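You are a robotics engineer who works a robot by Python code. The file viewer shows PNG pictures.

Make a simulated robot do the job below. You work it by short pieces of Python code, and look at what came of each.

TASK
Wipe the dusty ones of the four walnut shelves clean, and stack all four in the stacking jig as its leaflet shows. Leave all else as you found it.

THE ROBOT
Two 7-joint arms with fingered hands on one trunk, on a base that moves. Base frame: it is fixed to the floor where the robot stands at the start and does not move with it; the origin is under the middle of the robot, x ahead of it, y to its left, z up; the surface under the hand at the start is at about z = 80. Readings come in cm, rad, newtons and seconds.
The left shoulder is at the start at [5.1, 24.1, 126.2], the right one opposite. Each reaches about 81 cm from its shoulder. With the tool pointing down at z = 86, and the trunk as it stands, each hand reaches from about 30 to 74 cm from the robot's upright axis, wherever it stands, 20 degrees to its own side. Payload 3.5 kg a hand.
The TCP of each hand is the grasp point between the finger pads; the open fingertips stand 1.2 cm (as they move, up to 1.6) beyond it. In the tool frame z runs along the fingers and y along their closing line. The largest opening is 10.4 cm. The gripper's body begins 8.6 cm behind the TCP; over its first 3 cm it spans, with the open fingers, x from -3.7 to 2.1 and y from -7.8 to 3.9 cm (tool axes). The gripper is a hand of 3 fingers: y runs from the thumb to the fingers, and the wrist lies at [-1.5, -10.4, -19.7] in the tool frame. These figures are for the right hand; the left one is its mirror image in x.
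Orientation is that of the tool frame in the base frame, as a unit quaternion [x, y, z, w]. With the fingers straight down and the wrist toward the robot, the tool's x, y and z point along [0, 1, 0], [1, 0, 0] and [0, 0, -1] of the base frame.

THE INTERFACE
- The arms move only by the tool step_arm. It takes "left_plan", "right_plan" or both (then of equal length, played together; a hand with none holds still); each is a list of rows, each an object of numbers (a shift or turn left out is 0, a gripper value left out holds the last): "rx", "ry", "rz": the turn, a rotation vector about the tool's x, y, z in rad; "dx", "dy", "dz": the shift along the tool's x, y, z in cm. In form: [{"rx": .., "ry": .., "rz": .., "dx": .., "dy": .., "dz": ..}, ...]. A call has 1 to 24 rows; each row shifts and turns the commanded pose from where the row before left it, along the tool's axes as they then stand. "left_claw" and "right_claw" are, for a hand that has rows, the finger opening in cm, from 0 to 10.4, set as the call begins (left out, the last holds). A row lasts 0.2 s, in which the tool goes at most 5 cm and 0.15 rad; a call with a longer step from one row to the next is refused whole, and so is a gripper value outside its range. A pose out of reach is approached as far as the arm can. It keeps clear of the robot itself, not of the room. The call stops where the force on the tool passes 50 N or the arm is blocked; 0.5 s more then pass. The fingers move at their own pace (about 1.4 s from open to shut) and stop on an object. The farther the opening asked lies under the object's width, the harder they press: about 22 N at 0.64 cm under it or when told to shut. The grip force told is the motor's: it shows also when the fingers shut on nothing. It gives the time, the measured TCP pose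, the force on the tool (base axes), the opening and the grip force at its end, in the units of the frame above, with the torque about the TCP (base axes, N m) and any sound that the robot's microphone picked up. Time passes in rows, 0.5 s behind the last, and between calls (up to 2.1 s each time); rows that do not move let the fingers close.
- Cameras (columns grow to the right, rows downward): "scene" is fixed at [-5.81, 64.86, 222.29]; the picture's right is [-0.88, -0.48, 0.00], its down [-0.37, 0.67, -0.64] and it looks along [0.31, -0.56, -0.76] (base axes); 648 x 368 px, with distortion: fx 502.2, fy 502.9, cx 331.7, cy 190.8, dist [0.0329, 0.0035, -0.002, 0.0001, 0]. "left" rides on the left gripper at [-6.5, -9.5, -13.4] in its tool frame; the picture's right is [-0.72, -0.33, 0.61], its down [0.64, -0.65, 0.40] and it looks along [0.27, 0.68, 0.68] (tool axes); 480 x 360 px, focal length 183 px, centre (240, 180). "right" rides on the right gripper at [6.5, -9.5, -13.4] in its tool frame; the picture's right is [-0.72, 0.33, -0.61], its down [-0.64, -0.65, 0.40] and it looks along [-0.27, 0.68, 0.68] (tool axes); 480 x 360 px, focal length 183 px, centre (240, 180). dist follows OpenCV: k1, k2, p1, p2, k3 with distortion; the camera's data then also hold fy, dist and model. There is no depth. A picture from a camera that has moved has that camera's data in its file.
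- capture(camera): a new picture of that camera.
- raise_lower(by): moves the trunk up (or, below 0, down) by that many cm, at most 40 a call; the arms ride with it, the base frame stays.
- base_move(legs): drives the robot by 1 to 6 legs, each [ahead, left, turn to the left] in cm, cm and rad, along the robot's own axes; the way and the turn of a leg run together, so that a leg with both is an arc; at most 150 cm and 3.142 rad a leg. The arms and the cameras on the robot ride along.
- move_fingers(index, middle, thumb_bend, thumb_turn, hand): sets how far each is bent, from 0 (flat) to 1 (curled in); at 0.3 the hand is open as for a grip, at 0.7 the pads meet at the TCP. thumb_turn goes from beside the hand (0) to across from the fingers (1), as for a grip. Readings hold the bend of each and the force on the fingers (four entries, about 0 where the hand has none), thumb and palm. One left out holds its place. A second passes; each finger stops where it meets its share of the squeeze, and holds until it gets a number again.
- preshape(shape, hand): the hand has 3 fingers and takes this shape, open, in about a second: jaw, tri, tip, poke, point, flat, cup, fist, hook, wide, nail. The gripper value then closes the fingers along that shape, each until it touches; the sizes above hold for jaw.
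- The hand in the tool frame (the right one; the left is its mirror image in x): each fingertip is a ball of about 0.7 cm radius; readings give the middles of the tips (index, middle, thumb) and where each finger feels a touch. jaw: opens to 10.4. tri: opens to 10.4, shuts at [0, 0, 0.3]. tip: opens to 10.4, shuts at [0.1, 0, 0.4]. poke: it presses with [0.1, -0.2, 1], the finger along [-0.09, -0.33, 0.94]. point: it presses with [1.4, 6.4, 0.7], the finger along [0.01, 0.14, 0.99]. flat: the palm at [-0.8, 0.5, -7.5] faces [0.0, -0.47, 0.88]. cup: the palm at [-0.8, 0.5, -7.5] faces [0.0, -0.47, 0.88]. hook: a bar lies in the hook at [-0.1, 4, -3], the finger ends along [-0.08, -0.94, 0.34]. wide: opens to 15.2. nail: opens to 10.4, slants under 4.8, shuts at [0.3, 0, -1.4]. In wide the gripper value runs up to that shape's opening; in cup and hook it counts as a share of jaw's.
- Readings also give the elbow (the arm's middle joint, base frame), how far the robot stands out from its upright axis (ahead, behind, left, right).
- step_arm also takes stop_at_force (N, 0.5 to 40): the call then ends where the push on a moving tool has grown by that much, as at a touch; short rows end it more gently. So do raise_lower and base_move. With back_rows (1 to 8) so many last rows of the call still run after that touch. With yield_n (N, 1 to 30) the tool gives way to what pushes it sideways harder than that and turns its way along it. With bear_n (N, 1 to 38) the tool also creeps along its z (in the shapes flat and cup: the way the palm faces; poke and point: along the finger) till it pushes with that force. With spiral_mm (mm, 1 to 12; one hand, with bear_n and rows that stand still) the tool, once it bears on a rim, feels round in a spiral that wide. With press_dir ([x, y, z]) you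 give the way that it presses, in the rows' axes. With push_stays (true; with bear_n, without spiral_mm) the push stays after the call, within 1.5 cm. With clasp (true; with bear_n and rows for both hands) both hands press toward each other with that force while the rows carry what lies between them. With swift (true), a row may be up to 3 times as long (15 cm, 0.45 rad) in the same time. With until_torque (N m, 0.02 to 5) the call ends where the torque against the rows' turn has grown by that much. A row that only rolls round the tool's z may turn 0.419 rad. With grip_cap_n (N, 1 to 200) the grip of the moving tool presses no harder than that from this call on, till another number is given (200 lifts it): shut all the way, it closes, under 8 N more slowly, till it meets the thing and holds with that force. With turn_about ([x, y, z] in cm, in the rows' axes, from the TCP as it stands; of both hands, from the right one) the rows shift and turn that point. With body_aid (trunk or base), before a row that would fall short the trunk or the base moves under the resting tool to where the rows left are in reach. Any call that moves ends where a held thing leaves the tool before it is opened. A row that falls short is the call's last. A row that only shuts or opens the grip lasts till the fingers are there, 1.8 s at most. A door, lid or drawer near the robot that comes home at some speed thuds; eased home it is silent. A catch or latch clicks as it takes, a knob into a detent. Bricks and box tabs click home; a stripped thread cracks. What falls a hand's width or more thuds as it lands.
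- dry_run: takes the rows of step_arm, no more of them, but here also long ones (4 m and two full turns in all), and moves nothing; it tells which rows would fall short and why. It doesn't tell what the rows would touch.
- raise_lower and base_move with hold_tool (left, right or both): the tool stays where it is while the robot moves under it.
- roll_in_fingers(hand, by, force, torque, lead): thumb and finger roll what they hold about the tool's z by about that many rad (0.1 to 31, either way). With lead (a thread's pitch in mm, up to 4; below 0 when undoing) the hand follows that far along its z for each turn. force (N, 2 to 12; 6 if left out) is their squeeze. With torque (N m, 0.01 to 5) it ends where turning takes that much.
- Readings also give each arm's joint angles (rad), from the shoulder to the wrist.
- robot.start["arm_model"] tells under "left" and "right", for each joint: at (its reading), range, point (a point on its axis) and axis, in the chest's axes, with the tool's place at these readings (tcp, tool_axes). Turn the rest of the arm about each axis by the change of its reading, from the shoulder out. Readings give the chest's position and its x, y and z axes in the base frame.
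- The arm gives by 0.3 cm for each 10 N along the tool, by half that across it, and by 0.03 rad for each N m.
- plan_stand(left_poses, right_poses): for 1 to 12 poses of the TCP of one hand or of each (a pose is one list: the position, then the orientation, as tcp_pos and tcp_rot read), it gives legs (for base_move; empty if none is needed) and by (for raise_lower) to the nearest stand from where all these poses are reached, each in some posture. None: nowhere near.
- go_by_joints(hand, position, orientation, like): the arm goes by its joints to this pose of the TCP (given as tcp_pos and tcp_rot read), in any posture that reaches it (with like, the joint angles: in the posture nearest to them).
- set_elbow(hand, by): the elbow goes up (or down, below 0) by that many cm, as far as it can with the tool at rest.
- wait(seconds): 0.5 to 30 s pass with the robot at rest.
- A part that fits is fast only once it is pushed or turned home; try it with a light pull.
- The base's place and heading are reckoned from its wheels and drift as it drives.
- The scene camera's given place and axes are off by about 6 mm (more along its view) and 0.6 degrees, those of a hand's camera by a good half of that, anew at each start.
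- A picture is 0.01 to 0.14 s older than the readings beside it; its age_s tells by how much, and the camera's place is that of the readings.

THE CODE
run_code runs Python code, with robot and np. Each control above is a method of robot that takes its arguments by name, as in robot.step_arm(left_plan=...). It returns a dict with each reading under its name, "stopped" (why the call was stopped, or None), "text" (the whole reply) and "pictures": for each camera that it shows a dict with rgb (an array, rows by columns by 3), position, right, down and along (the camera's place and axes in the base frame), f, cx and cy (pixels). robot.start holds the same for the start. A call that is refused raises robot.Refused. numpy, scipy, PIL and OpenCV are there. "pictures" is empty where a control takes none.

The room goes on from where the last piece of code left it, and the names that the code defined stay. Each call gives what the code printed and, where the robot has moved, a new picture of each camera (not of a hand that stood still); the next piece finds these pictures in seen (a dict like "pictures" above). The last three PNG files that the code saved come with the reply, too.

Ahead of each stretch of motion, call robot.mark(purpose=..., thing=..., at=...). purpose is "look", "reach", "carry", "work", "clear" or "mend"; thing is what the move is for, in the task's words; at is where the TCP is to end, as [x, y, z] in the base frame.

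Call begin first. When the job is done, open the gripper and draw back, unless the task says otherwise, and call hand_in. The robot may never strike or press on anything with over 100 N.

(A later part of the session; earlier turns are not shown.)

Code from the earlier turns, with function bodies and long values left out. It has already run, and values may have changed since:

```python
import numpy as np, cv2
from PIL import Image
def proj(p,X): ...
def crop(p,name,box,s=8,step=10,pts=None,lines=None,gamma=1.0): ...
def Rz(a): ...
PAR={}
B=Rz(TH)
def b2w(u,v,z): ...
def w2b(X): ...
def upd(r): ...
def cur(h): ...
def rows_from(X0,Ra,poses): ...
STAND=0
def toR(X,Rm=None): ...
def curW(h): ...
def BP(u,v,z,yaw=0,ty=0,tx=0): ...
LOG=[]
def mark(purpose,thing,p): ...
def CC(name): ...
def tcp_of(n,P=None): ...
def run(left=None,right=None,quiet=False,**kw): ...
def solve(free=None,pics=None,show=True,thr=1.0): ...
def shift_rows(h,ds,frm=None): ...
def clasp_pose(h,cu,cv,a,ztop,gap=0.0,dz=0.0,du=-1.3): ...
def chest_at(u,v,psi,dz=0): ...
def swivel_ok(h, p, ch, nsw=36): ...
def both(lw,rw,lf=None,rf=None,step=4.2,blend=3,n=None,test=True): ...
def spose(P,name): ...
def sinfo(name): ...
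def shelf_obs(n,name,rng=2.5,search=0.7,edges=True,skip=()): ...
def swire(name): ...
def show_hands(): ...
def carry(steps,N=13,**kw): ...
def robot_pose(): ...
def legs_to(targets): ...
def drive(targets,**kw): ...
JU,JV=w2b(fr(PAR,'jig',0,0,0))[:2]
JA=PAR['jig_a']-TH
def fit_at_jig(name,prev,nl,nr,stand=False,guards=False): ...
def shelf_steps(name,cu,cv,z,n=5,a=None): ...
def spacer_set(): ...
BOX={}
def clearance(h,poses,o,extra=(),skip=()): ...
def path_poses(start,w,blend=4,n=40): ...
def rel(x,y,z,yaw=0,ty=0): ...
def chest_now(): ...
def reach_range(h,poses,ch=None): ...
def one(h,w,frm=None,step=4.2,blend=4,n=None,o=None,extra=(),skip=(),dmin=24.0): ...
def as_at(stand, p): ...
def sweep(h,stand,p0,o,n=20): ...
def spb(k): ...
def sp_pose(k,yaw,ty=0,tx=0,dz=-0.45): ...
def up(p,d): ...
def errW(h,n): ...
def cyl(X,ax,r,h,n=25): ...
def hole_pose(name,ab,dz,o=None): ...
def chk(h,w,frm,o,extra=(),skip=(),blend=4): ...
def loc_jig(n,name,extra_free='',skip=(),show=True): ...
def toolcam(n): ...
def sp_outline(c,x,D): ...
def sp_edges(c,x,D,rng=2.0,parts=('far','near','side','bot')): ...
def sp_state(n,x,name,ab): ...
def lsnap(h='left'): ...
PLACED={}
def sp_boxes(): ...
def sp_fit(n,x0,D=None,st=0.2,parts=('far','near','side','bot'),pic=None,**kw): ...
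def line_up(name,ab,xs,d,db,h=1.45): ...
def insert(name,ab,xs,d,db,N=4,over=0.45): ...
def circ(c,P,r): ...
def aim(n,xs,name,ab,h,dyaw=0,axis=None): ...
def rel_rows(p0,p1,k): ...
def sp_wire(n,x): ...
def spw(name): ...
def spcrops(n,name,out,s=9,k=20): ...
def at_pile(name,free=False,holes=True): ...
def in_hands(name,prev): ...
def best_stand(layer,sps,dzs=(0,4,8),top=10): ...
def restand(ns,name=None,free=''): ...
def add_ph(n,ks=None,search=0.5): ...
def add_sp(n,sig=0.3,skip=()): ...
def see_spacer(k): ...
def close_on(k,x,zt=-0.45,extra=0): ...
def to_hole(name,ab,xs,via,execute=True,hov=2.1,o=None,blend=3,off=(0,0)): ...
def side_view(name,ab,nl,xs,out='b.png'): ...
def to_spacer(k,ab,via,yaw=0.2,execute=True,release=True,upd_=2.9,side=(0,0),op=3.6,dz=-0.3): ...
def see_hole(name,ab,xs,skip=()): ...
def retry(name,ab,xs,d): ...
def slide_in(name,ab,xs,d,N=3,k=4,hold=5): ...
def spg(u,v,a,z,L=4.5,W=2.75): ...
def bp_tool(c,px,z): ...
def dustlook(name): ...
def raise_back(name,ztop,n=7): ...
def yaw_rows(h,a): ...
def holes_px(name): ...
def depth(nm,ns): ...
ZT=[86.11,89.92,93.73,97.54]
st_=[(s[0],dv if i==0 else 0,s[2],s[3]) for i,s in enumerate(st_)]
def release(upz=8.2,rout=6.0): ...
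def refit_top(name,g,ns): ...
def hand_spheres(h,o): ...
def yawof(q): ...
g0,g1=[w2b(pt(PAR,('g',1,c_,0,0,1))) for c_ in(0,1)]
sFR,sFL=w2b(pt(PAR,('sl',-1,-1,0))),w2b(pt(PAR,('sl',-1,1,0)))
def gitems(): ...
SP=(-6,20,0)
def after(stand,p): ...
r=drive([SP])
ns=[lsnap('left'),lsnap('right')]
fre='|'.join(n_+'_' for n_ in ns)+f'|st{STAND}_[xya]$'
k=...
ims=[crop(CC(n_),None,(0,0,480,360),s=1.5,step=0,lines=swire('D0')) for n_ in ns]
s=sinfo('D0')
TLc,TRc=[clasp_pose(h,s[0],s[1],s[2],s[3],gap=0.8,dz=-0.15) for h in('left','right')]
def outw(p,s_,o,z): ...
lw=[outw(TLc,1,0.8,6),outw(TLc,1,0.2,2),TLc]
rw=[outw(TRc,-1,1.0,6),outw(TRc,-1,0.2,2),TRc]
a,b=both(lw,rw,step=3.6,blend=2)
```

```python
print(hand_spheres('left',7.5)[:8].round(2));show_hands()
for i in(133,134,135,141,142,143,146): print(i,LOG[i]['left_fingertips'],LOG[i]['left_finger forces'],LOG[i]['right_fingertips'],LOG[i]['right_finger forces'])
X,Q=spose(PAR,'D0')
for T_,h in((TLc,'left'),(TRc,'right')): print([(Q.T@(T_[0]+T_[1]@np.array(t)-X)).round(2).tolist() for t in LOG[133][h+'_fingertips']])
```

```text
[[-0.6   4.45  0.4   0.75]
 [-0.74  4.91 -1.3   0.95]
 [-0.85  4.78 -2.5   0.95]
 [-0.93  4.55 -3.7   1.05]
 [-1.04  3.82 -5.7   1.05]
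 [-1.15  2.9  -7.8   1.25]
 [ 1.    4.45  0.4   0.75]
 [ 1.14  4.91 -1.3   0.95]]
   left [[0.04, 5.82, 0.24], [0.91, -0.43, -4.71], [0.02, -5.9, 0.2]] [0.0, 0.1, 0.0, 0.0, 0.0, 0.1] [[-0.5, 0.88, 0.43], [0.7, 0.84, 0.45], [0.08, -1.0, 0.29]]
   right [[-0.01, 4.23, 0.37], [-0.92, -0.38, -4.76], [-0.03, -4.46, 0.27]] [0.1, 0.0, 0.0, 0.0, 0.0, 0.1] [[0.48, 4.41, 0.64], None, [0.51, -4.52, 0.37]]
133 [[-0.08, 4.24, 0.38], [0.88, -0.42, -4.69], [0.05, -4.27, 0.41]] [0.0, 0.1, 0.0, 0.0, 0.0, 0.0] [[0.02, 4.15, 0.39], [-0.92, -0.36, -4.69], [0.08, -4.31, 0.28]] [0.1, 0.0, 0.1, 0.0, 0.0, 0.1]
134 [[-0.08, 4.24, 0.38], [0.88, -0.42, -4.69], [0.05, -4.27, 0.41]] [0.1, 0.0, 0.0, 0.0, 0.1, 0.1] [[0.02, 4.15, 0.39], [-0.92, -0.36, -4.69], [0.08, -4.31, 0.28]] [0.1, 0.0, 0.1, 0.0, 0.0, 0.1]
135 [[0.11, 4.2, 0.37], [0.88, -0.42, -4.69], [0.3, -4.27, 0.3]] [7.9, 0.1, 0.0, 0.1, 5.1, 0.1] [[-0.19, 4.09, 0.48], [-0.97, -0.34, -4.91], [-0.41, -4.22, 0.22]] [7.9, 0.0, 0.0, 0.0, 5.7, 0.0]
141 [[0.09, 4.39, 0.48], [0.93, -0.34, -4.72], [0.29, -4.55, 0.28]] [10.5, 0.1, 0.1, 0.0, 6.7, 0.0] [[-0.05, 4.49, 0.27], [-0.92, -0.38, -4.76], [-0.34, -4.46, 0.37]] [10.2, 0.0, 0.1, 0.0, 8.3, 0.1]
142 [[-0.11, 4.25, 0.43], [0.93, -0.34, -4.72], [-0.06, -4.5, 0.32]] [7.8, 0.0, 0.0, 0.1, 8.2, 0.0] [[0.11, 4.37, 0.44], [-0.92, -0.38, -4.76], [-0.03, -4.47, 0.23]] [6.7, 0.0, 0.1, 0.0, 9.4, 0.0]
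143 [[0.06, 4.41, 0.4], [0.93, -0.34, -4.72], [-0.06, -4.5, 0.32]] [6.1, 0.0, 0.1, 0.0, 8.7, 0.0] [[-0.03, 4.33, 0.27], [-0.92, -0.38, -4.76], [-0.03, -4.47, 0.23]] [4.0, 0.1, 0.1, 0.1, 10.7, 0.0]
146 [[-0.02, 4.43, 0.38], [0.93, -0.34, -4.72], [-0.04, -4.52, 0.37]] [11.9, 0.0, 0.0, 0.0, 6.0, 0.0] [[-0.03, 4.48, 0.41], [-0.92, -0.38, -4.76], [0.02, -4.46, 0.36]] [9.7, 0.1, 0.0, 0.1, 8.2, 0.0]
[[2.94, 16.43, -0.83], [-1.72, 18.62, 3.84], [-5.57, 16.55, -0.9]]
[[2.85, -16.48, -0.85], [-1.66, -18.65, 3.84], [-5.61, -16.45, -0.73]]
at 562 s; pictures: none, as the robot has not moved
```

```python
a,b=both(lw,rw,n=9,blend=2)
mark('reach','shelf',TLc)
r=run(a,b,left_claw=7.0,right_claw=7.0,grip_cap_n=1)
ns=at_pile('D0',free=False);show_hands()
```

```text
left uvz [41.65 36.83 83.87] yaw -0.009 F [ 0.6  1.  -0.1] T [0.0, -0.03, 0.03] open 7.08 gf 0.0 elbow [ 10.  59. 111.] q [ 0.51  0.6  -0.98  1.46  0.39 -0.7   0.96]
right uvz [41.69  3.37 83.82] yaw -0.004 F [-0.6 -0.1 -0.3] T [0.02, 0.0, 0.03] open 7.49 gf 0.9 elbow [  6. -14. 106.] q [ 0.25  0.36 -0.5   1.5   0.29 -0.84  0.59]
  > left joints allow a turn about the tool's z of: [0.349, -2.094]
  > right joints allow a turn about the tool's z of: [2.094, -1.571]
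L232 [] [(0, 1), (1, 2), (0, 4), (1, 5), (0, 0), (1, 1), (0, 3), (1, 4), (0, 2), (0, 5), (1, 0), (1, 3)]
R233 [] [(0, 1), (1, 2), (0, 4), (1, 5), (1, 1), (0, 3), (1, 4), (0, 2), (0, 5), (1, 3)]
rms 0.068 28
[3, 3] [np.float64(43.2), np.float64(19.99), np.float64(-0.004), np.float64(84.2)] tilt 0.0 0.0
left tcp in shelf [-1.48 16.72 -0.29] tips [[2.61, 16.6, -0.62], [-1.91, 18.77, 4.05], [-5.76, 16.67, -0.57]]
right tcp in shelf [ -1.3  -16.72  -0.43] tips [[3.12, -16.61, -0.84], [-1.69, -18.76, 4.13], [-5.75, -16.64, -0.66]]
   left [[-0.02, 4.09, 0.35], [0.91, -0.43, -4.71], [-0.01, -4.28, 0.28]] [0.1, 0.2, 0.1, 0.0, 0.1, 0.0] [[-0.5, 0.88, 0.43], [0.7, 0.84, 0.45], [0.08, -1.0, 0.29]]
   right [[0.01, 4.42, 0.44], [-0.85, -0.37, -4.92], [0.01, -4.45, 0.23]] [0.1, 0.0, 0.1, 0.0, 0.0, 0.0] [[0.48, 4.41, 0.64], None, [0.51, -4.52, 0.37]]
at 565 s; pictures: scene, right, left
```

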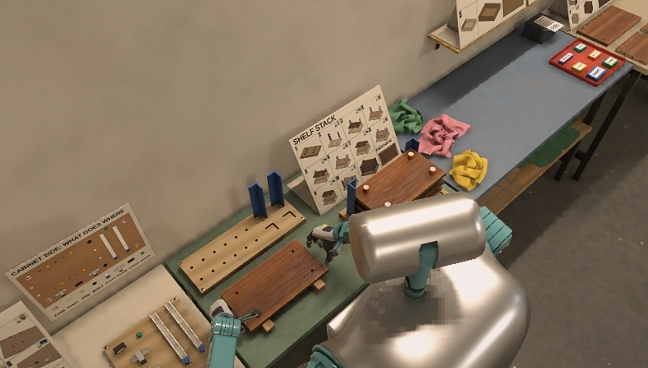

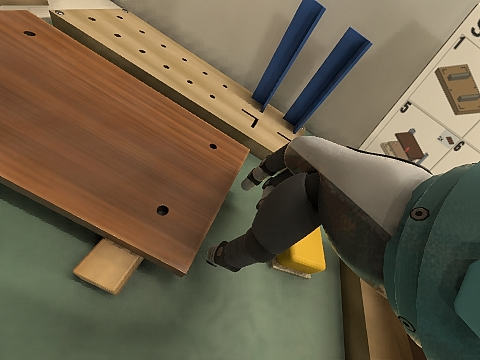

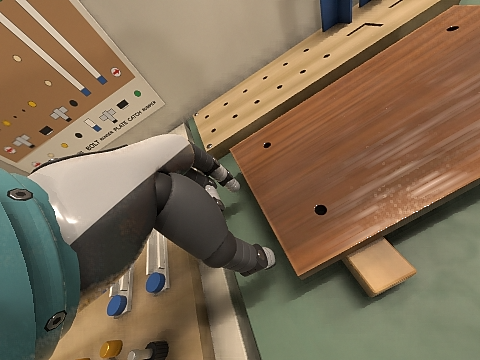

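```python
crop(CC(ns[0]),'a.png',(330,130,480,260),s=7,step=0)
run(shift_rows('left',[(0.15,-0.45,-0.25),(0,-0.25,0)]),shift_rows('right',[(0,0.45,-0.08),(0,0.25,0)]),quiet=True)
mark('carry','shelf',clasp_pose('left',JU,JV,JA,ZT[3]))
r=carry([(0,0,0)]*5,N=15)
ns=at_pile('D0',free=True)
```

```text
left uvz [42.08 35.24 83.64] yaw 0.002 F [-0.6 14.4  2.9] T [0.03, 0.01, 0.14] open 7.3 gf 1.2 elbow [ 10.  57. 111.] q [ 0.52  0.54 -0.98  1.44  0.34 -0.74  0.97]
right uvz [41.94  4.79 83.75] yaw -0.012 F [ -0.9 -13.    2.1] T [-0.06, 0.04, -0.16] open 7.48 gf 1.4 elbow [  6. -13. 106.] q [ 0.26  0.31 -0.5   1.48  0.23 -0.87  0.61]
  > left joints allow a turn about the tool's z of: [0.524, -1.92]
  > right joints allow a turn about the tool's z of: [1.047, -1.571]
   left [[0.21, 4.24, 0.41], [0.91, -0.43, -4.71], [0.37, -4.26, 0.29]] [9.0, 0.0, 0.1, 0.0, 5.6, 0.0] [[-0.17, 4.18, 0.49], None, [-0.26, -4.27, 0.36]]
   right [[-0.3, 4.51, 0.43], [-0.85, -0.37, -4.92], [-0.44, -4.4, 0.33]] [7.9, 0.0, 0.1, 0.0, 5.2, 0.0] [[0.12, 4.39, 0.47], None, [0.12, -4.42, 0.45]]
L234 [] [(0, 1), (1, 2), (0, 4), (1, 5), (0, 0), (1, 1), (0, 3), (1, 4), (0, 2), (0, 5), (1, 0), (1, 3)]
R235 [] [(0, 1), (1, 2), (0, 4), (1, 5), (0, 0), (1, 1), (0, 3), (1, 4), (0, 2), (0, 5), (1, 3)]
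rms 0.071 29
[3, 3] [np.float64(43.18), np.float64(19.97), np.float64(-0.0045), np.float64(84.2)] tilt 0.0 0.0
left tcp in shelf [-1.09 15.3  -0.59] tips [[3.15, 15.44, -1.03], [-1.54, 17.29, 3.78], [-5.35, 15.57, -0.96]]
right tcp in shelf [ -1.19 -15.21  -0.48] tips [[3.32, -15.44, -0.96], [-1.58, -17.19, 4.1], [-5.59, -15.52, -0.91]]
at 567 s; pictures: scene, right, left, a.png
```

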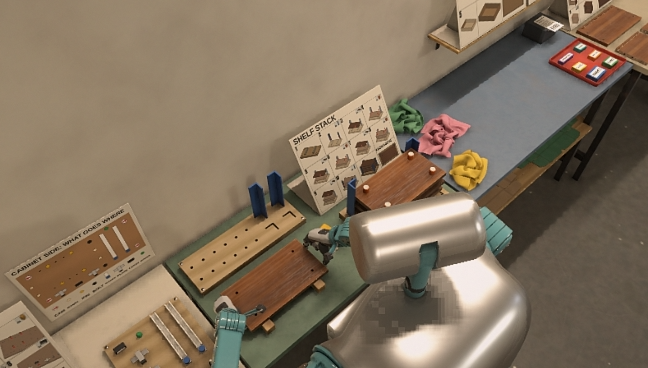

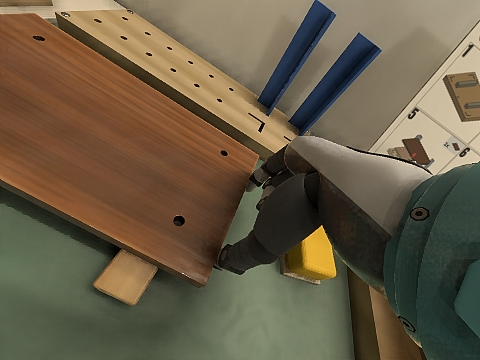

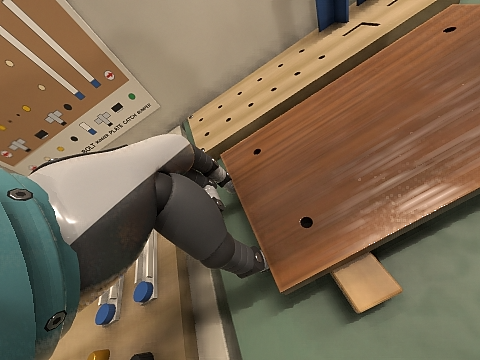

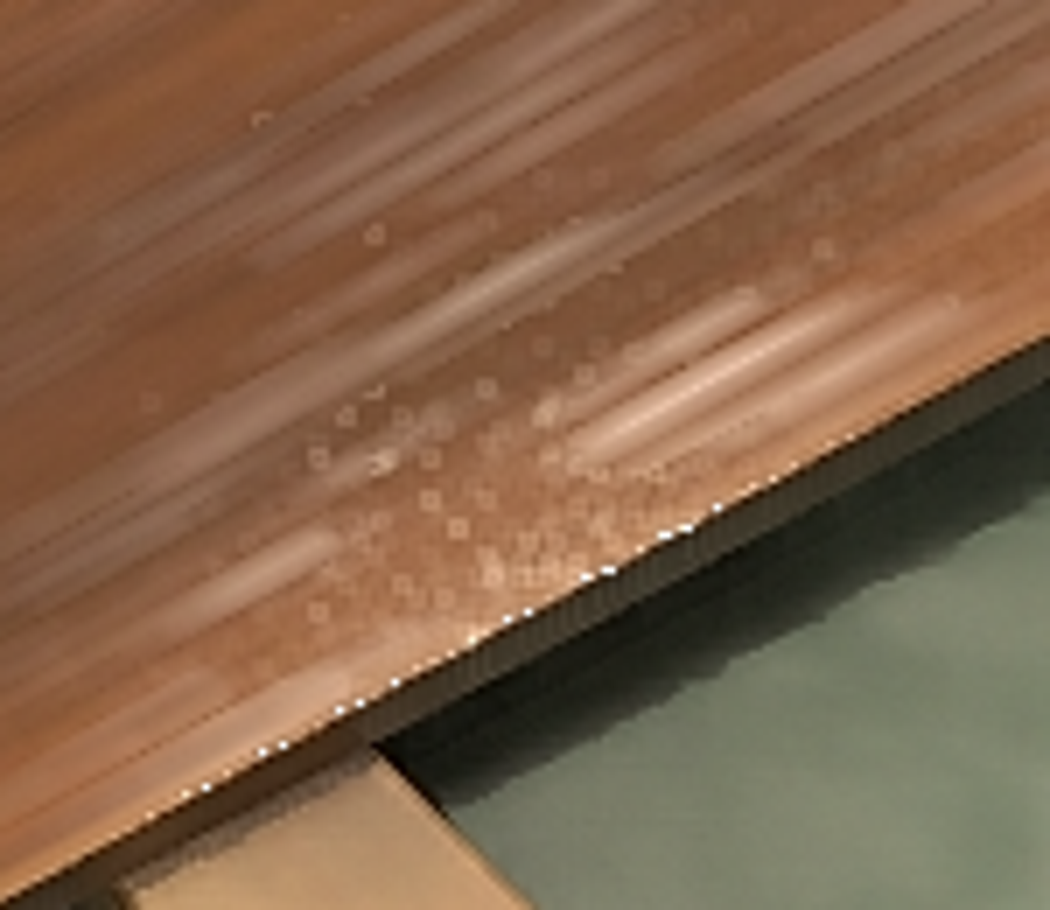

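```python
prev=('D0',*ns)
r=carry([(0,0,0.15),(0,0,0.3),(0,0,0.45),(0,0,0.45),(0,0,0.25)],N=16)
ns=in_hands('D1',prev);prev=('D1',*ns)
```

```text
left uvz [42.11 35.22 84.92] yaw 0.004 F [-0.  15.1 -2.4] T [0.07, 0.01, 0.24] open 6.88 gf 0.4 elbow [ 10.  57. 111.] q [ 0.52  0.55 -0.97  1.49  0.34 -0.79  0.98]
right uvz [41.8   4.8  85.07] yaw -0.016 F [ -0.3 -14.8  -1.8] T [-0.03, 0.04, -0.18] open 7.5 gf 1.5 elbow [  6. -13. 107.] q [ 0.26  0.32 -0.5   1.54  0.22 -0.92  0.62]
  > left joints allow a turn about the tool's z of: [0.524, -2.094]
  > right joints allow a turn about the tool's z of: [1.047, -1.745]
   left [[0.29, 4.15, 0.35], [0.9, -0.41, -4.75], [0.58, -4.06, 0.31]] [10.7, 0.0, 0.1, 0.1, 4.6, 0.1] [[-0.07, 4.15, 0.4], None, [0.03, -4.21, 0.4]]
   right [[-0.47, 4.45, 0.39], [-0.85, -0.37, -4.92], [-0.6, -4.3, 0.31]] [9.8, 0.0, 0.0, 0.1, 5.6, 0.0] [[0.1, 4.52, 0.46], None, [0.06, -4.23, 0.31]]
L236 [] [(0, 1), (1, 2), (0, 4), (1, 5), (0, 0), (1, 1), (0, 3), (1, 4), (0, 2), (0, 5), (1, 0), (1, 3)]
R237 [] [(0, 1), (1, 2), (0, 4), (1, 5), (0, 0), (1, 1), (0, 3), (1, 4), (0, 2), (0, 5), (1, 3)]
rms 0.07 29
[3, 3] [np.float64(43.25), np.float64(19.99), np.float64(-0.0066), np.float64(85.41)] tilt 0.002 0.002
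left tcp in shelf [-1.14 15.13 -0.54] tips [[3.0, 15.38, -0.95], [-5.21, 15.57, -0.97]]
right tcp in shelf [ -1.28 -15.12  -0.39] tips [[3.17, -15.54, -0.88], [-5.58, -15.59, -0.83]]
at 569 s; pictures: scene, right, left
```

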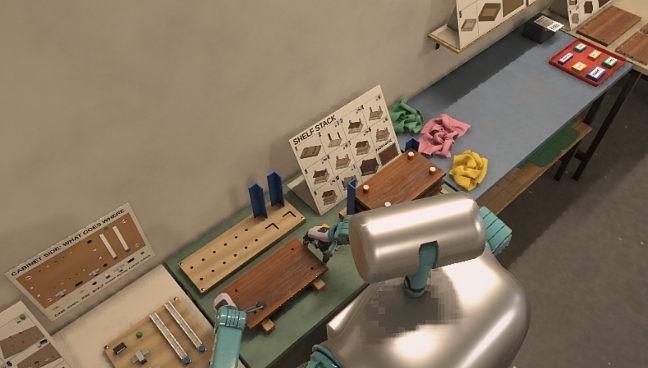

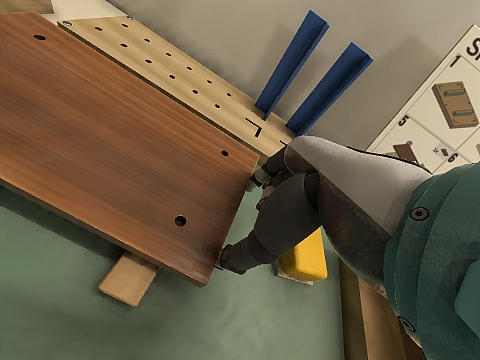

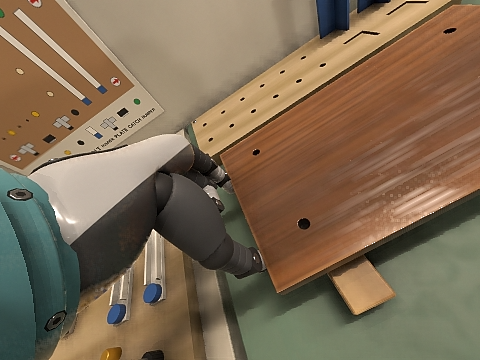

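```python
s=sinfo('D1')
st_=shelf_steps('D1',34.5,s[1],99.1,n=10,a=JA);print(np.round(st_,2)[[0,4,9]])
r=carry(st_,N=16)
ns=in_hands('D2',prev);prev=('D2',*ns)
```

```text
Traceback (most recent call last):
  File "code257", line 2, in <module>
    st_=shelf_steps('D1',34.5,s[1],99.1,n=10,a=JA);print(np.round(st_,2)[[0,4,9]])
                                                         ~~~~~~~~^^^^^^^
ValueError: setting an array element with a sequence. The requested array has an inhomogeneous shape after 2 dimensions. The detected shape was (10, 4) + inhomogeneous part.
at 569 s; pictures: none, as the robot has not moved
```

```python
print(st_[0],st_[4])
r=carry(st_,N=16)
ns=in_hands('D2',prev);prev=('D2',*ns)
```

```text
(np.float64(-0.5499131954806442), np.float64(-0.00012520697350975251), np.float64(0.8606577546762177), (np.float64(-0.00014550233960720476), np.float64(-0.000123037906223405), np.float64(0.00012724105901590465))) (np.float64(-0.9998421736011717), np.float64(-0.00022764904274500465), np.float64(1.5648322812294873), (np.float64(-0.000264549708376736), np.float64(-0.00022370528404255457), np.float64(0.00023134738002891764)))
left uvz [33.42 35.11 98.58] yaw 0.017 F [ 0.4 16.  -1.7] T [0.06, -0.01, 0.23] open 6.9 gf 0.6 elbow [  6.  64. 114.] q [ 0.44  0.8  -0.84  2.21  0.37 -1.25  1.14]
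right uvz [33.18  4.9  98.83] yaw -0.018 F [  0.1 -16.6  -3. ] T [-0.09, 0.05, -0.23] open 7.5 gf 0.8 elbow [  2. -16. 107.] q [ 0.11  0.43 -0.42  2.24  0.22 -1.44  0.74]
  > left joints allow a turn about the tool's z of: [4.014, -0.873]
  > right joints allow a turn about the tool's z of: [0.873, -4.189]
   left [[0.34, 4.33, 0.29], [0.9, -0.41, -4.75], [0.6, -4.23, 0.18]] [10.8, 0.0, 0.0, 0.0, 5.0, 0.1] [[-0.14, 4.24, 0.48], None, [0.22, -4.17, 0.36]]
   right [[-0.47, 4.45, 0.39], [-0.85, -0.37, -4.92], [-0.6, -4.3, 0.31]] [10.2, 0.0, 0.1, 0.1, 5.7, 0.2] [[0.21, 4.5, 0.45], None, [-0.12, -4.35, 0.35]]
L238 [] [(1, 2), (1, 5), (1, 1), (1, 4), (1, 0)]
R239 [] [(1, 5), (1, 4), (1, 0), (1, 3)]
rms 0.078 15
[3, 3] [np.float64(34.54), np.float64(19.93), np.float64(-0.003), np.float64(99.08)] tilt 0.0 -0.004
left tcp in shelf [-1.18 15.11 -0.49] tips [[3.15, 15.44, -0.86], [-5.41, 15.57, -0.79]]
right tcp in shelf [ -1.32 -15.08  -0.35] tips [[3.12, -15.53, -0.85], [-5.63, -15.52, -0.77]]
at 571 s; pictures: scene, right, left
```

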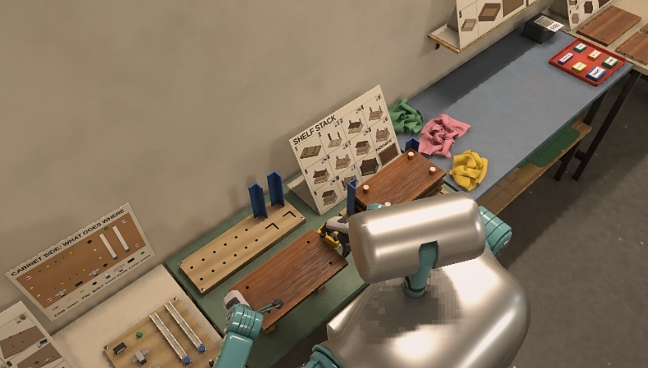

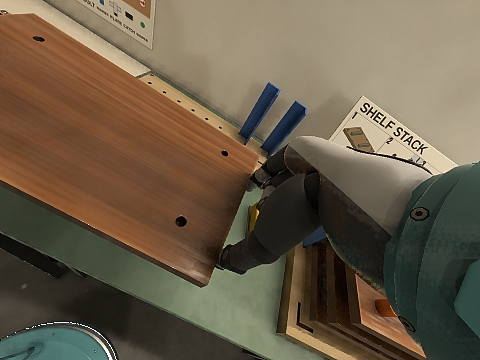

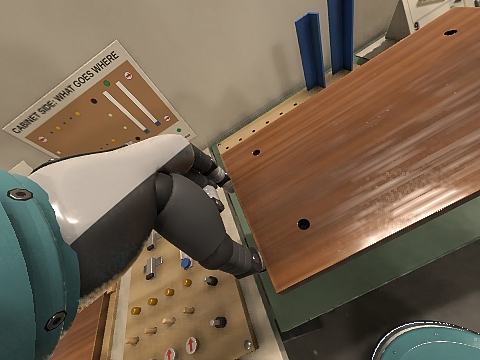

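```python
p,ps=robot_pose();s=sinfo('D2')
r=drive([(p[0],p[1]+(JV-s[1]),None)]);show_hands()
nl,nr=lsnap('left'),lsnap('right')
fit_at_jig('D3',prev,nl,nr,stand=True);depth('D3',[nl,nr]);prev=('D3',nl,nr);print(robot_pose())
```

```text
[[-0.71, -50.96, 0.0]] -> (array([ -6.34441718, -32.44886533]), np.float64(0.026883285293474724))
left uvz [ 33.65 -16.27  98.71] yaw 0.02 F [ 0.4 14.5 -4. ] T [0.07, 0.01, 0.23] open 6.9 gf 0.3 elbow [  7.  12. 114.] q [ 0.44  0.8  -0.84  2.21  0.38 -1.25  1.14]
right uvz [ 33.45 -46.5   98.69] yaw -0.016 F [  0.3 -15.6  -2.3] T [-0.09, 0.03, -0.24] open 7.5 gf 0.7 elbow [  2. -68. 106.] q [ 0.11  0.43 -0.42  2.24  0.22 -1.44  0.74]
   left [[0.34, 4.33, 0.29], [0.9, -0.41, -4.75], [0.6, -4.23, 0.18]] [10.5, 0.0, 0.0, 0.0, 5.1, 0.0] [[-0.15, 4.29, 0.4], None, [0.1, -4.24, 0.43]]
   right [[-0.47, 4.45, 0.39], [-0.85, -0.37, -4.92], [-0.6, -4.3, 0.31]] [10.3, 0.0, 0.0, 0.1, 5.3, 0.0] [[0.15, 4.54, 0.51], None, [-0.06, -4.32, 0.39]]
rms 0.133 44
[18, 14] [3, 3] [5, 6, 3, 7] shelf [ 34.75  -30.58   -0.002  99.1  ] tilt 0.0 -0.005
 corner 1 side gap -0.19 to leg end 2.19 to back 5.05
 corner -1 side gap 0.75 to leg end 2.11 to back 4.94
tips under the top [[-0.82, -0.78], [-0.74, -0.71]]
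(array([ -6.41849605, -31.68786702]), np.float64(0.027564804034320045))
at 574 s; pictures: scene, right, left
```

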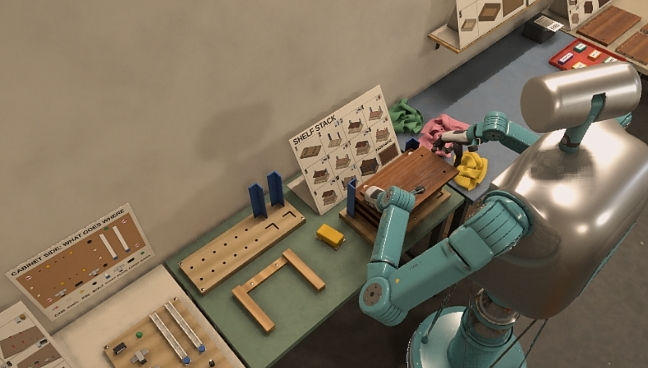

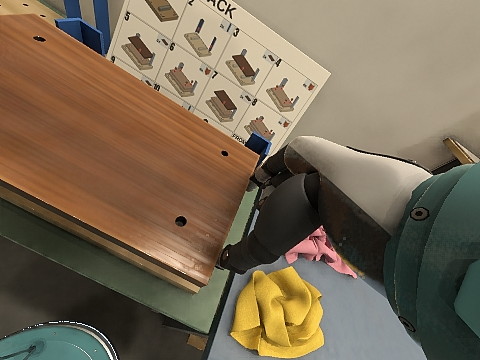

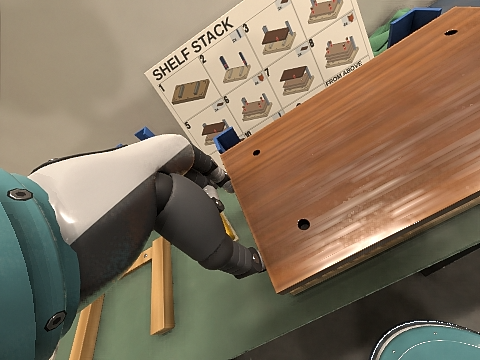

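```python
r=carry(shelf_steps('D3',36.4,JV-0.03,ZT[3]+0.67,n=4),N=16)
nl,nr=lsnap('left'),lsnap('right')
fit_at_jig('D4',prev,nl,nr);depth('D4',[nl,nr]);prev=('D4',nl,nr)
```

```text
left uvz [ 35.24 -16.12  97.84] yaw 0.02 F [ 0.8 16.4 -2.4] T [0.1, -0.02, 0.29] open 6.9 gf 0.1 elbow [  8.  12. 114.] q [ 0.46  0.76 -0.85  2.13  0.38 -1.23  1.12]
right uvz [ 34.99 -46.17  97.98] yaw -0.017 F [ -0.3 -15.1  -3. ] T [-0.06, 0.09, -0.23] open 7.52 gf 1.0 elbow [  3. -67. 106.] q [ 0.14  0.43 -0.41  2.17  0.25 -1.39  0.72]
  > left joints allow a turn about the tool's z of: [3.84, -1.92]
  > right joints allow a turn about the tool's z of: [1.047, -4.014]
   left [[0.34, 4.33, 0.29], [0.9, -0.41, -4.75], [0.6, -4.23, 0.18]] [10.7, 0.0, 0.0, 0.0, 5.2, 0.0] [[-0.21, 4.25, 0.46], None, [0.1, -4.21, 0.38]]
   right [[-0.47, 4.45, 0.39], [-0.85, -0.37, -4.92], [-0.6, -4.3, 0.31]] [10.3, 0.0, 0.1, 0.1, 5.7, 0.0] [[0.13, 4.55, 0.47], None, [-0.14, -4.28, 0.46]]
rms 0.117 39
[18, 14] [3, 3] [4, 0, 0, 0] shelf [ 36.33  -31.08   -0.001  98.24 ] tilt 0.001 -0.004
 corner 1 side gap 0.3 to leg end 0.61 to back 3.48
 corner -1 side gap 0.27 to leg end 0.52 to back 3.35
tips under the top [[-0.83, -0.78], [-0.7, -0.65]]
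at 575 s; pictures: scene, right, left
```

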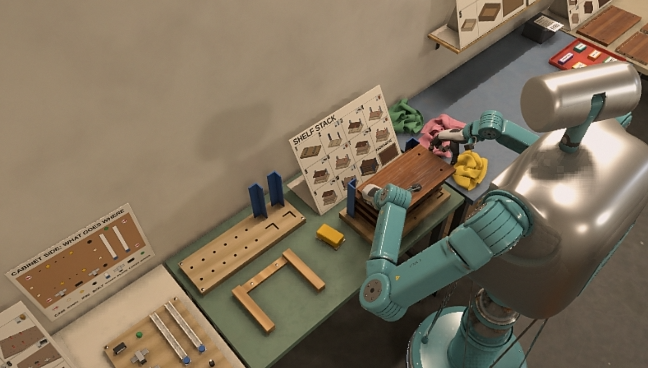

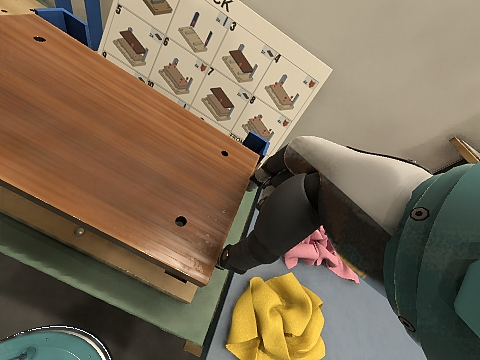

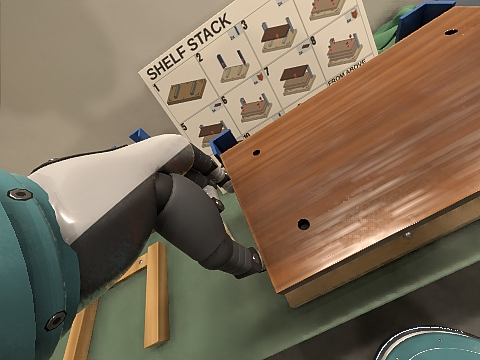

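```python
r=carry(shelf_steps('D4',JU-0.02,JV-0.04,ZT[3]+0.4,n=5),N=16)
nl,nr=lsnap('left'),lsnap('right')
fit_at_jig('D5',prev,nl,nr);depth('D5',[nl,nr]);prev=('D5',nl,nr)
```

```text
left uvz [ 38.28 -16.07  97.39] yaw 0.015 F [ 0.6 15.1 -2.1] T [0.08, 0.01, 0.22] open 6.9 gf 0.7 elbow [  9.  11. 113.] q [ 0.53  0.7  -0.85  2.    0.43 -1.2   1.05]
right uvz [ 38.25 -46.29  97.66] yaw -0.019 F [ -0.6 -15.7  -2. ] T [-0.06, 0.04, -0.16] open 7.52 gf 0.9 elbow [  6. -66. 107.] q [ 0.23  0.4  -0.41  2.05  0.28 -1.38  0.69]
  > left joints allow a turn about the tool's z of: [3.665, -1.047]
  > right joints allow a turn about the tool's z of: [1.047, -3.84]
   left [[0.34, 4.33, 0.29], [0.9, -0.41, -4.75], [0.6, -4.23, 0.18]] [10.7, 0.0, 0.0, 0.1, 5.2, 0.0] [[-0.07, 4.32, 0.39], None, [0.08, -4.11, 0.5]]
   right [[-0.47, 4.45, 0.39], [-0.85, -0.37, -4.92], [-0.59, -4.33, 0.19]] [9.7, 0.0, 0.1, 0.1, 6.2, 0.0] [[0.15, 4.44, 0.54], None, [-0.15, -4.27, 0.38]]
rms 0.105 39
[18, 15] [3, 3] [0, 0, 0, 0] shelf [ 39.57  -31.09   -0.001  97.93 ] tilt 0.0 0.006
 corner 1 side gap 0.3 to leg end -2.62 to back 0.25
 corner -1 side gap 0.27 to leg end -2.72 to back 0.12
tips under the top [[-0.87, -0.84], [-0.67, -0.64]]
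at 577 s; pictures: scene, right, left
```

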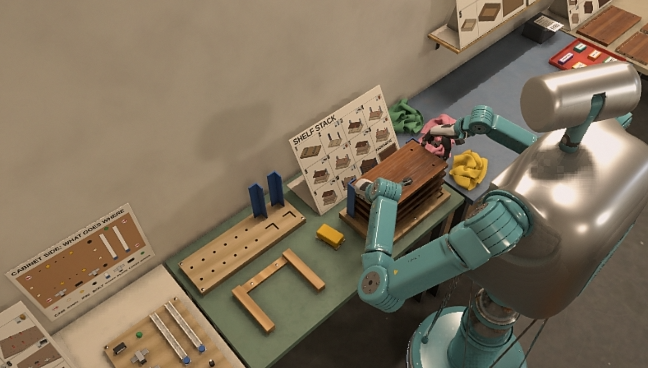

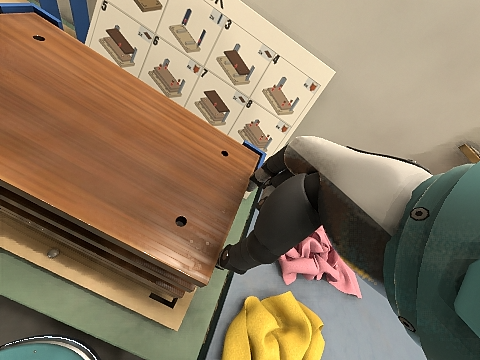

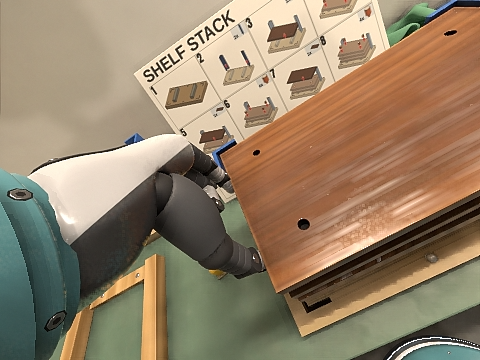

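```python
r=carry(shelf_steps('D5',39.54,-31.06,ZT[3]-0.1,n=3,a=-0.003),N=16)
nl,nr=lsnap('left'),lsnap('right')
fit_at_jig('D6',prev,nl,nr);depth('D6',[nl,nr]);prev=('D6',nl,nr)
```

```text
left uvz [ 38.53 -16.08  97.14] yaw 0.008 F [ 0.7 15.5 -1.2] T [0.06, 0.0, 0.33] open 6.9 gf 0.1 elbow [  9.  10. 113.] q [ 0.52  0.7  -0.85  1.99  0.43 -1.17  1.04]
right uvz [ 38.14 -46.21  97.32] yaw -0.018 F [ -1.  -15.6  -1.8] T [-0.05, 0.1, -0.29] open 7.52 gf 1.3 elbow [  5. -66. 107.] q [ 0.22  0.4  -0.42  2.05  0.26 -1.36  0.69]
  > left joints allow a turn about the tool's z of: [3.665, -2.094]
  > right joints allow a turn about the tool's z of: [1.222, -3.84]
   left [[0.34, 4.33, 0.29], [0.9, -0.41, -4.75], [0.56, -4.15, 0.32]] [11.9, 0.1, 0.1, 0.0, 4.4, 0.1] [[-0.15, 4.33, 0.44], None, [-0.02, -4.16, 0.44]]
   right [[-0.47, 4.45, 0.39], [-0.85, -0.37, -4.92], [-0.59, -4.32, 0.31]] [11.3, 0.0, 0.0, 0.0, 5.1, 0.1] [[0.08, 4.49, 0.55], None, [-0.15, -4.24, 0.35]]
rms 0.122 37
[18, 13] [3, 3] [0, 0, 0, 0] shelf [ 39.63  -31.16   -0.005  97.52 ] tilt -0.0 -0.004
 corner 1 side gap 0.4 to leg end -2.74 to back 0.13
 corner -1 side gap 0.17 to leg end -2.71 to back 0.12
tips under the top [[-0.87, -0.79], [-0.7, -0.65]]
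at 578 s; pictures: scene, right, left
```

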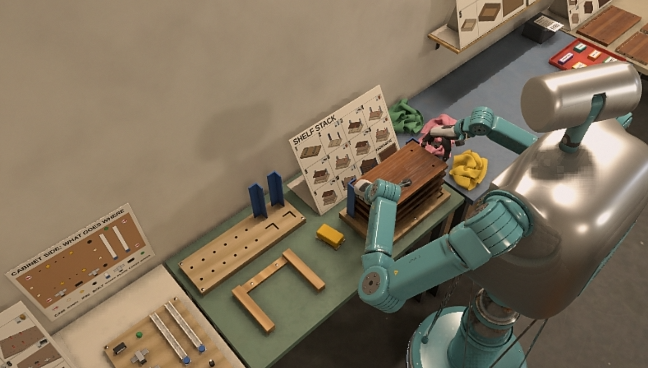

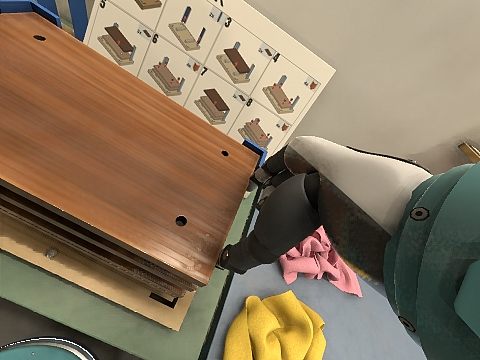

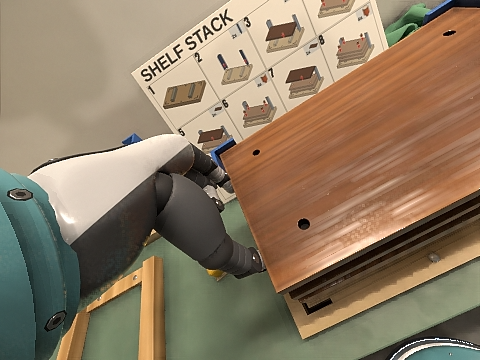

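```python
from matplotlib.path import Path as _P
```

```text
Traceback (most recent call last):
  File "code263", line 1, in <module>
    from matplotlib.path import Path as _P
ModuleNotFoundError: No module named 'matplotlib'
at 578 s; pictures: none, as the robot has not moved
```

```python
MASKR=np.zeros((360,480),np.uint8)
cv2.fillPoly(MASKR,[np.array([(200,255),(238,180),(283,130),(480,160),(480,360),(385,360),(315,245),(240,280)],np.int32)],1)
DR=cv2.distanceTransform(np.pad(1-MASKR,1),cv2.DIST_L2,3)[1:-1,1:-1]
tc=toolcam(nr);print(np.round(tc['position'],2))
def camR(p):
    c=dict(tc);c['position']=p[0]+p[1]@tc['position']
    for k in('right','down','along'): c[k]=p[1]@np.array(tc[k])
    return c
def vis(c,Xs):
    Xs=np.array(Xs)
    if ((Xs-c['position'])@c['along']).min()<3: return -1
    q=proj(c,Xs).astype(int)
    if q.min()<0 or q[:,0].max()>479 or q[:,1].max()>359: return -1
    return DR[q[:,1],q[:,0]].min()
def gpts(b):
    o=sFR if b==-1 else sFL
    return [b2w(o[0]+du,o[1]-b*dv,o[2]+z) for du,dv in((0,0),(3.5,0),(0,3.5)) for z in(0,6)]
GP={b:gpts(b) for b in(1,-1)}
def sens(c,b):
    # px per cm of the foot across the picture's vertical lines, for u and v
    X=GP[b][0];q=proj(c,[X,X+[0,0,0.1],X+B@[0.1,0,0],X+B@[0,0.1,0]]);t=q[1]-q[0];t/=np.linalg.norm(t);nn=np.array([-t[1],t[0]])
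    return abs((q[2]-q[0])@nn)*10,abs((q[3]-q[0])@nn)*10
SG=(-2,-25,-0.17);chG=chest_at(*SG,8);hsR=hand_spheres('right',7.5)
rng=np.random.default_rng(0);res=[]
for it_ in range(60000):
    x_=[rng.uniform(8,26),rng.uniform(-62,-30),rng.uniform(82,104),rng.uniform(-0.3,1.7),rng.uniform(-0.6,0.6),rng.uniform(-0.6,0.6)]
    p=BP(*x_);c=camR(p)
    if min(vis(c,GP[1]),vis(c,GP[-1]))<12: continue
    s_=(p[0]+hsR[:,:3]@p[1].T)@B
    if (s_[:,0]+hsR[:,3]).max()>21.5: continue
    loc=(s_[:,:2]-SG[:2])@Rz(SG[2])[:2,:2]
    if (np.hypot(*loc.T)-hsR[:,3]).min()<14: continue
    hi=s_[:,2]+hsR[:,3]>100
    if hi.any() and np.maximum(loc[hi,0]-hsR[hi,3]-16,-loc[hi,1]-hsR[hi,3]-21).min()<0: continue
    m=swivel_ok('right',p,chG,18)
    if m[0]<0.15: continue
    res.append((round(min(sens(c,-1)[1],1.3*sens(c,1)[0]),2),np.round(x_,2),np.round(sens(c,-1),1),np.round(sens(c,1),1),w2b(c['position']).round(1),round(m[0],2)))
res.sort(key=lambda x:-x[0]);print(len(res))
for x_ in res[:12]: print(x_)
```

```text
[  6.71  -9.87 -13.6 ]
486
(np.float64(6.04), array([ 15.  , -53.68,  84.72,  -0.16,   0.52,   0.18]), array([1.9, 6. ]), array([5.6, 3.4]), array([  7.6, -54.2, 101.2]), np.float64(0.49))
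(np.float64(5.96), array([ 15.01, -50.51,  86.05,   0.01,   0.52,   0.19]), array([1.5, 6. ]), array([4.8, 2.9]), array([  8. , -52.4, 102.6]), np.float64(0.44))
(np.float64(5.77), array([ 14.9 , -52.71,  86.02,   0.01,   0.26,  -0.41]), array([0.3, 5.8]), array([7.7, 7.1]), array([  0.4, -48.6,  96.1]), np.float64(0.5))
(np.float64(5.75), array([ 15.33, -54.24,  85.22,  -0.18,   0.6 ,   0.14]), array([2.1, 5.8]), array([5.4, 3.2]), array([  7.1, -55.5, 101.3]), np.float64(0.54))
(np.float64(5.65), array([ 13.24, -51.02,  88.47,  -0.18,   0.45,   0.23]), array([0.9, 5.7]), array([5.1, 3.5]), array([  6.8, -50.5, 105.4]), np.float64(0.25))
(np.float64(5.63), array([  9.57, -51.1 ,  84.23,  -0.18,   0.59,   0.19]), array([1.1, 5.6]), array([4.4, 3.4]), array([  2. , -52.5, 100.6]), np.float64(0.48))
(np.float64(5.61), array([ 14.84, -52.87,  90.86,  -0.24,   0.39,   0.33]), array([1.3, 5.6]), array([5.5, 3.1]), array([ 10.1, -51.6, 108.3]), np.float64(0.18))
(np.float64(5.61), array([ 15.29, -55.72,  85.35,   0.02,   0.48,  -0.24]), array([1.6, 5.6]), array([6.2, 4.4]), array([  2.5, -55. ,  98.1]), np.float64(0.59))
(np.float64(5.6), array([ 14.16, -54.03,  85.65,   0.03,   0.37,  -0.16]), array([1.1, 5.6]), array([5.9, 4.5]), array([  2.2, -52.5,  99.1]), np.float64(0.46))
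(np.float64(5.57), array([ 16.55, -53.59,  89.28,   0.15,   0.43,  -0.6 ]), array([1. , 5.6]), array([6.8, 5.6]), array([  0.4, -52.2,  97.2]), np.float64(0.59))
(np.float64(5.57), array([ 12.02, -50.81,  89.97,  -0.21,   0.47,   0.41]), array([1.2, 5.6]), array([4.6, 2.9]), array([  8.2, -51.5, 107.6]), np.float64(0.22))
(np.float64(5.53), array([ 16.6 , -56.69,  95.88,   0.25,  -0.1 ,  -0.59]), array([1.2, 5.5]), array([7.2, 5.9]), array([ -0.5, -53.6, 101. ]), np.float64(0.26))
at 578 s; pictures: none, as the robot has not moved
```

```python
def emul(stand,poses,h='left',dz=0):
    ps=[toR(*as_at(stand,up(p,-dz))) for p in poses];rows=rows_from(*cur(h),ps)
    return robot.dry_run(**{h+'_plan':rows})['text']
pi=np.pi
def seqFR(g): return [BP(42,-8,103,0),BP(g[0]-0.2,g[1]+1.65,101,0),BP(g[0]-0.2,g[1]+1.65,97.6,0),BP(g[0]-0.2,g[1]+1.65,102,0),BP(48,-3,102.5,-0.6),BP(31,-9,102,-1.1),BP(28,-20,101.5,-1.4),BP(28,-42,101,-pi/2),BP(29.5,-48,100.6,-pi/2),BP(32.4,-46.5,100.2,-pi/2),BP(32.4,-46.5,98.7,-pi/2),BP(32.4,-46.5,102,-pi/2)]
def seqFL(g): return [BP(45,-15,103,-0.7),BP(g[0]-0.2,g[1]+1.65,101,0),BP(g[0]-0.2,g[1]+1.65,97.6,0),BP(g[0]-0.2,g[1]+1.65,102,0),BP(52,0,102.5,-1.0),BP(40,-6,102.5,-2.0),BP(31,-10,101.5,-2.8),BP(29,-13,101,-pi),BP(31.1,-16.9,100.2,-pi),BP(31.1,-16.9,98.7,-pi)]
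for st_,dz in(((-2,-25,-0.17),0),((-2,-25,-0.17),4),((0,-26,0),0)):
    print(st_,dz);print(emul(st_,seqFR(g1)+seqFL(g0),dz=dz))
```

```text
(-2, -25, -0.17) 0
left hand would fall short: row 9, 10, 12 (row 9: the arm would meet the other arm; short by 3.0 cm and 0.0 rad; another posture of the arm reaches the last pose; with body_aid the robot looks for a place from which the rows are in reach)
left fingertips at the last pose, as now bent (base frame): [[13.3, -24.2, 98.4], [17.8, -25.4, 103.5], [21.6, -25.8, 98.4]]
(-2, -25, -0.17) 4
left hand would fall short: row 9, 10, 11 (row 9: the arm would meet the other arm; short by 2.8 cm and 0.0 rad; another posture of the arm reaches the last pose; with body_aid the robot looks for a place from which the rows are in reach)
left fingertips at the last pose, as now bent (base frame): [[13.3, -24.2, 94.4], [17.8, -25.5, 99.5], [21.6, -25.8, 94.4]]
(0, -26, 0) 0
left hand would fall short: row 9, 10, 11, 12, 13, 14, 15, 16, 17 (row 9: the arm would meet the other arm; short by 4.7 cm and 0.0 rad; another posture of the arm reaches the last pose; with body_aid the robot looks for a place from which the rows are in reach)
left fingertips at the last pose, as now bent (base frame): [[11.8, -27.7, 98.4], [16.1, -29.7, 103.5], [19.8, -30.6, 98.4]]
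at 578 s; pictures: scene
```

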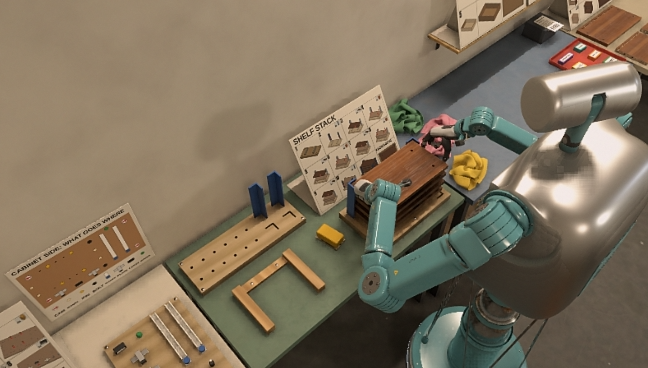

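```python
BOX['shelf']=(np.array([31.5,-46.2,80.]),np.array([47.7,-16.0,97.55]))
for k in list(BOX):
    if k.startswith('spc'): del BOX[k]
PLACED.clear()
BOX['pile']=(np.array([30.,5.,80.]),np.array([55.,35.,82.7]))
BOX['table']=(np.array([24.8,-200.,70.]),np.array([75.,200.,80.3]))
BOX['cloths']=(np.array([27.,-75.,80.]),np.array([65.,-51.,87.]))
BOX['jig']=(np.array([28.8,-48.8,80.]),np.array([50.3,-13.2,82.55]))
PR_=BP(15.0,-53.5,85.2,-0.13,0.5,0.18);c=camR(PR_);print(vis(c,GP[1]),vis(c,GP[-1]),sens(c,-1),sens(c,1),proj(c,[GP[1][0],GP[-1][0]]))
TR=as_at(SG,PR_);TL=as_at(SG,BP(47,-6,102.5,0));print(w2b(TR[0]),w2b(TL[0]))
f=lambda s:[(0,s*0.7,-0.08),(0,s*0.8,0),(0,s*0.7,0)]
l0,r0=curW('left'),curW('right')
l1=(l0[0]+B@[0,1.5,0],l0[1]);r1=(r0[0]+B@[0,-1.5,0],r0[1])
lw=[(l1[0]+B@[-0.8,2.5,2.0],l1[1]),TL]
rw=[(r1[0]+B@[-2.5,-3,0.5],r1[1]),BP(20,-55,95,0.03,0.4,0.1),TR]
for h,p1,w in(('left',l1,lw),('right',r1,rw)):
    ps=path_poses(p1,w,3);print(h,reach_range(h,ps),clearance(h,ps[2:],7.5),clearance(h,ps,7.5,skip=('shelf',)))
a,b=both(lw,rw,l1,r1,blend=3,test=False)
a=shift_rows('left',f(1))+a;b=shift_rows('right',f(-1))+b
print(len(a),robot.dry_run(left_plan=a,right_plan=b)['text'][:300])
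print(sweep('left',SG,TL,10.4),sweep('right',SG,TR,7.5),legs_to([SG]))
```

```text
14.325 47.51122 (np.float64(1.8583081093672182), np.float64(5.988261644318241)) (np.float64(5.554419319141771), np.float64(3.3430740251299)) [[ 54.9793289   64.77918107]
 [226.02345202 120.93491526]]
[ 15.84232355 -56.35046672  85.2       ] [ 37.89644333  -3.49343501 102.5       ]
left (np.float64(33.2), np.float64(36.4)) (np.float64(0.51), 'shelf', 0, 0) (np.float64(0.62), 'guard110', 0, 1)
right (np.float64(27.1), np.float64(35.7)) (np.float64(1.38), 'shelf', 0, 0) (np.float64(0.93), 'guard1-11', 0, 1)
12 every row is in reach
left fingertips at the last pose, as now bent (base frame): [[39.5, -15.8, 102.0], [34.9, -14.4, 107.1], [31.1, -14.2, 102.0]]
right fingertips at the last pose, as now bent (base frame): [[1.3, -59.0, 83.7], [-3.3, -61.4, 88.8], [-7.3, -57.8, 85.1]]
((np.float64(9.85), 'guard110', 19, 0), np.float64(-2.0)) ((np.float64(4.81), 'cloths', 0, 9), np.float64(-2.0)) [[3.9364960260890665, 7.050619478473127, -0.19756480403432006]]
at 578 s; pictures: scene
```

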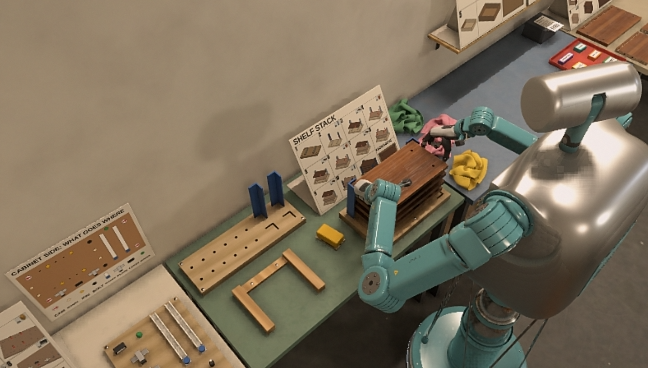

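```python
mark('clear','shelf',TL)
r=run(a,b)
if r['stopped']:
    l0,r0=curW('left'),curW('right')
    a,b=both([(l0[0]+B@[0,0.8,0.1],l0[1])]+lw,[(r0[0]+B@[0,-0.8,0.1],r0[1])]+rw,blend=1);r=run(a,b)
nl,nr=lsnap('left'),lsnap('right')
refit_top('D7',(39.62,-31.15,-0.005,97.54),[nl,nr])
```

```text
STOPPED: stopped in row 5 (right hand): the held thing left the tool; the commanded pose is now the measured one
left uvz [ 38.43 -14.66  97.12] yaw -0.006 F [ 0.2  0.4 -0.2] T [0.02, 0.03, -0.04] open 6.9 gf 0.0 elbow [  8.  12. 114.] q [ 0.5   0.76 -0.83  2.    0.47 -1.12  1.02]
right uvz [ 38.03 -47.63  97.31] yaw -0.001 F [-0.4 -0.4  0.3] T [0.01, 0.0, -0.01] open 7.52 gf 0.9 elbow [  5. -68. 107.] q [ 0.19  0.44 -0.38  2.06  0.33 -1.32  0.66]
  > left joints allow a turn about the tool's z of: [3.665, -2.094]
  > right joints allow a turn about the tool's z of: [1.222, -3.665]
  > stopped in row 5 (right hand): the held thing left the tool; the commanded pose is now the measured one
left uvz [ 37.67  -3.62 102.51] yaw 0.193 F [ 0.3  0.6 -0.3] T [0.01, -0.01, 0.02] open 6.9 gf 0.0 elbow [  8.  16. 118.] q [ 0.57  0.94 -0.75  2.14  0.48 -1.44  1.06]
right uvz [ 15.69 -56.14  85.22] yaw 0.154 F [-0.3  0.6 -0.1] T [0.01, 0.01, 0.0] open 7.5 gf 0.9 elbow [-13. -78. 117.] q [-0.64  0.84 -0.13  2.03  0.96 -0.55  0.26]
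  > left joints allow a turn about the tool's z of: [3.84, -0.698]
  > right joints allow a turn about the tool's z of: [1.745, -0.175]
rms 0.124 13
[(8, 1, 3, 0), (2, 0, 0, 12)] [np.float64(39.53), np.float64(-31.17), np.float64(0.0038), np.float64(97.54)]
at 582 s; pictures: scene, right, left
```

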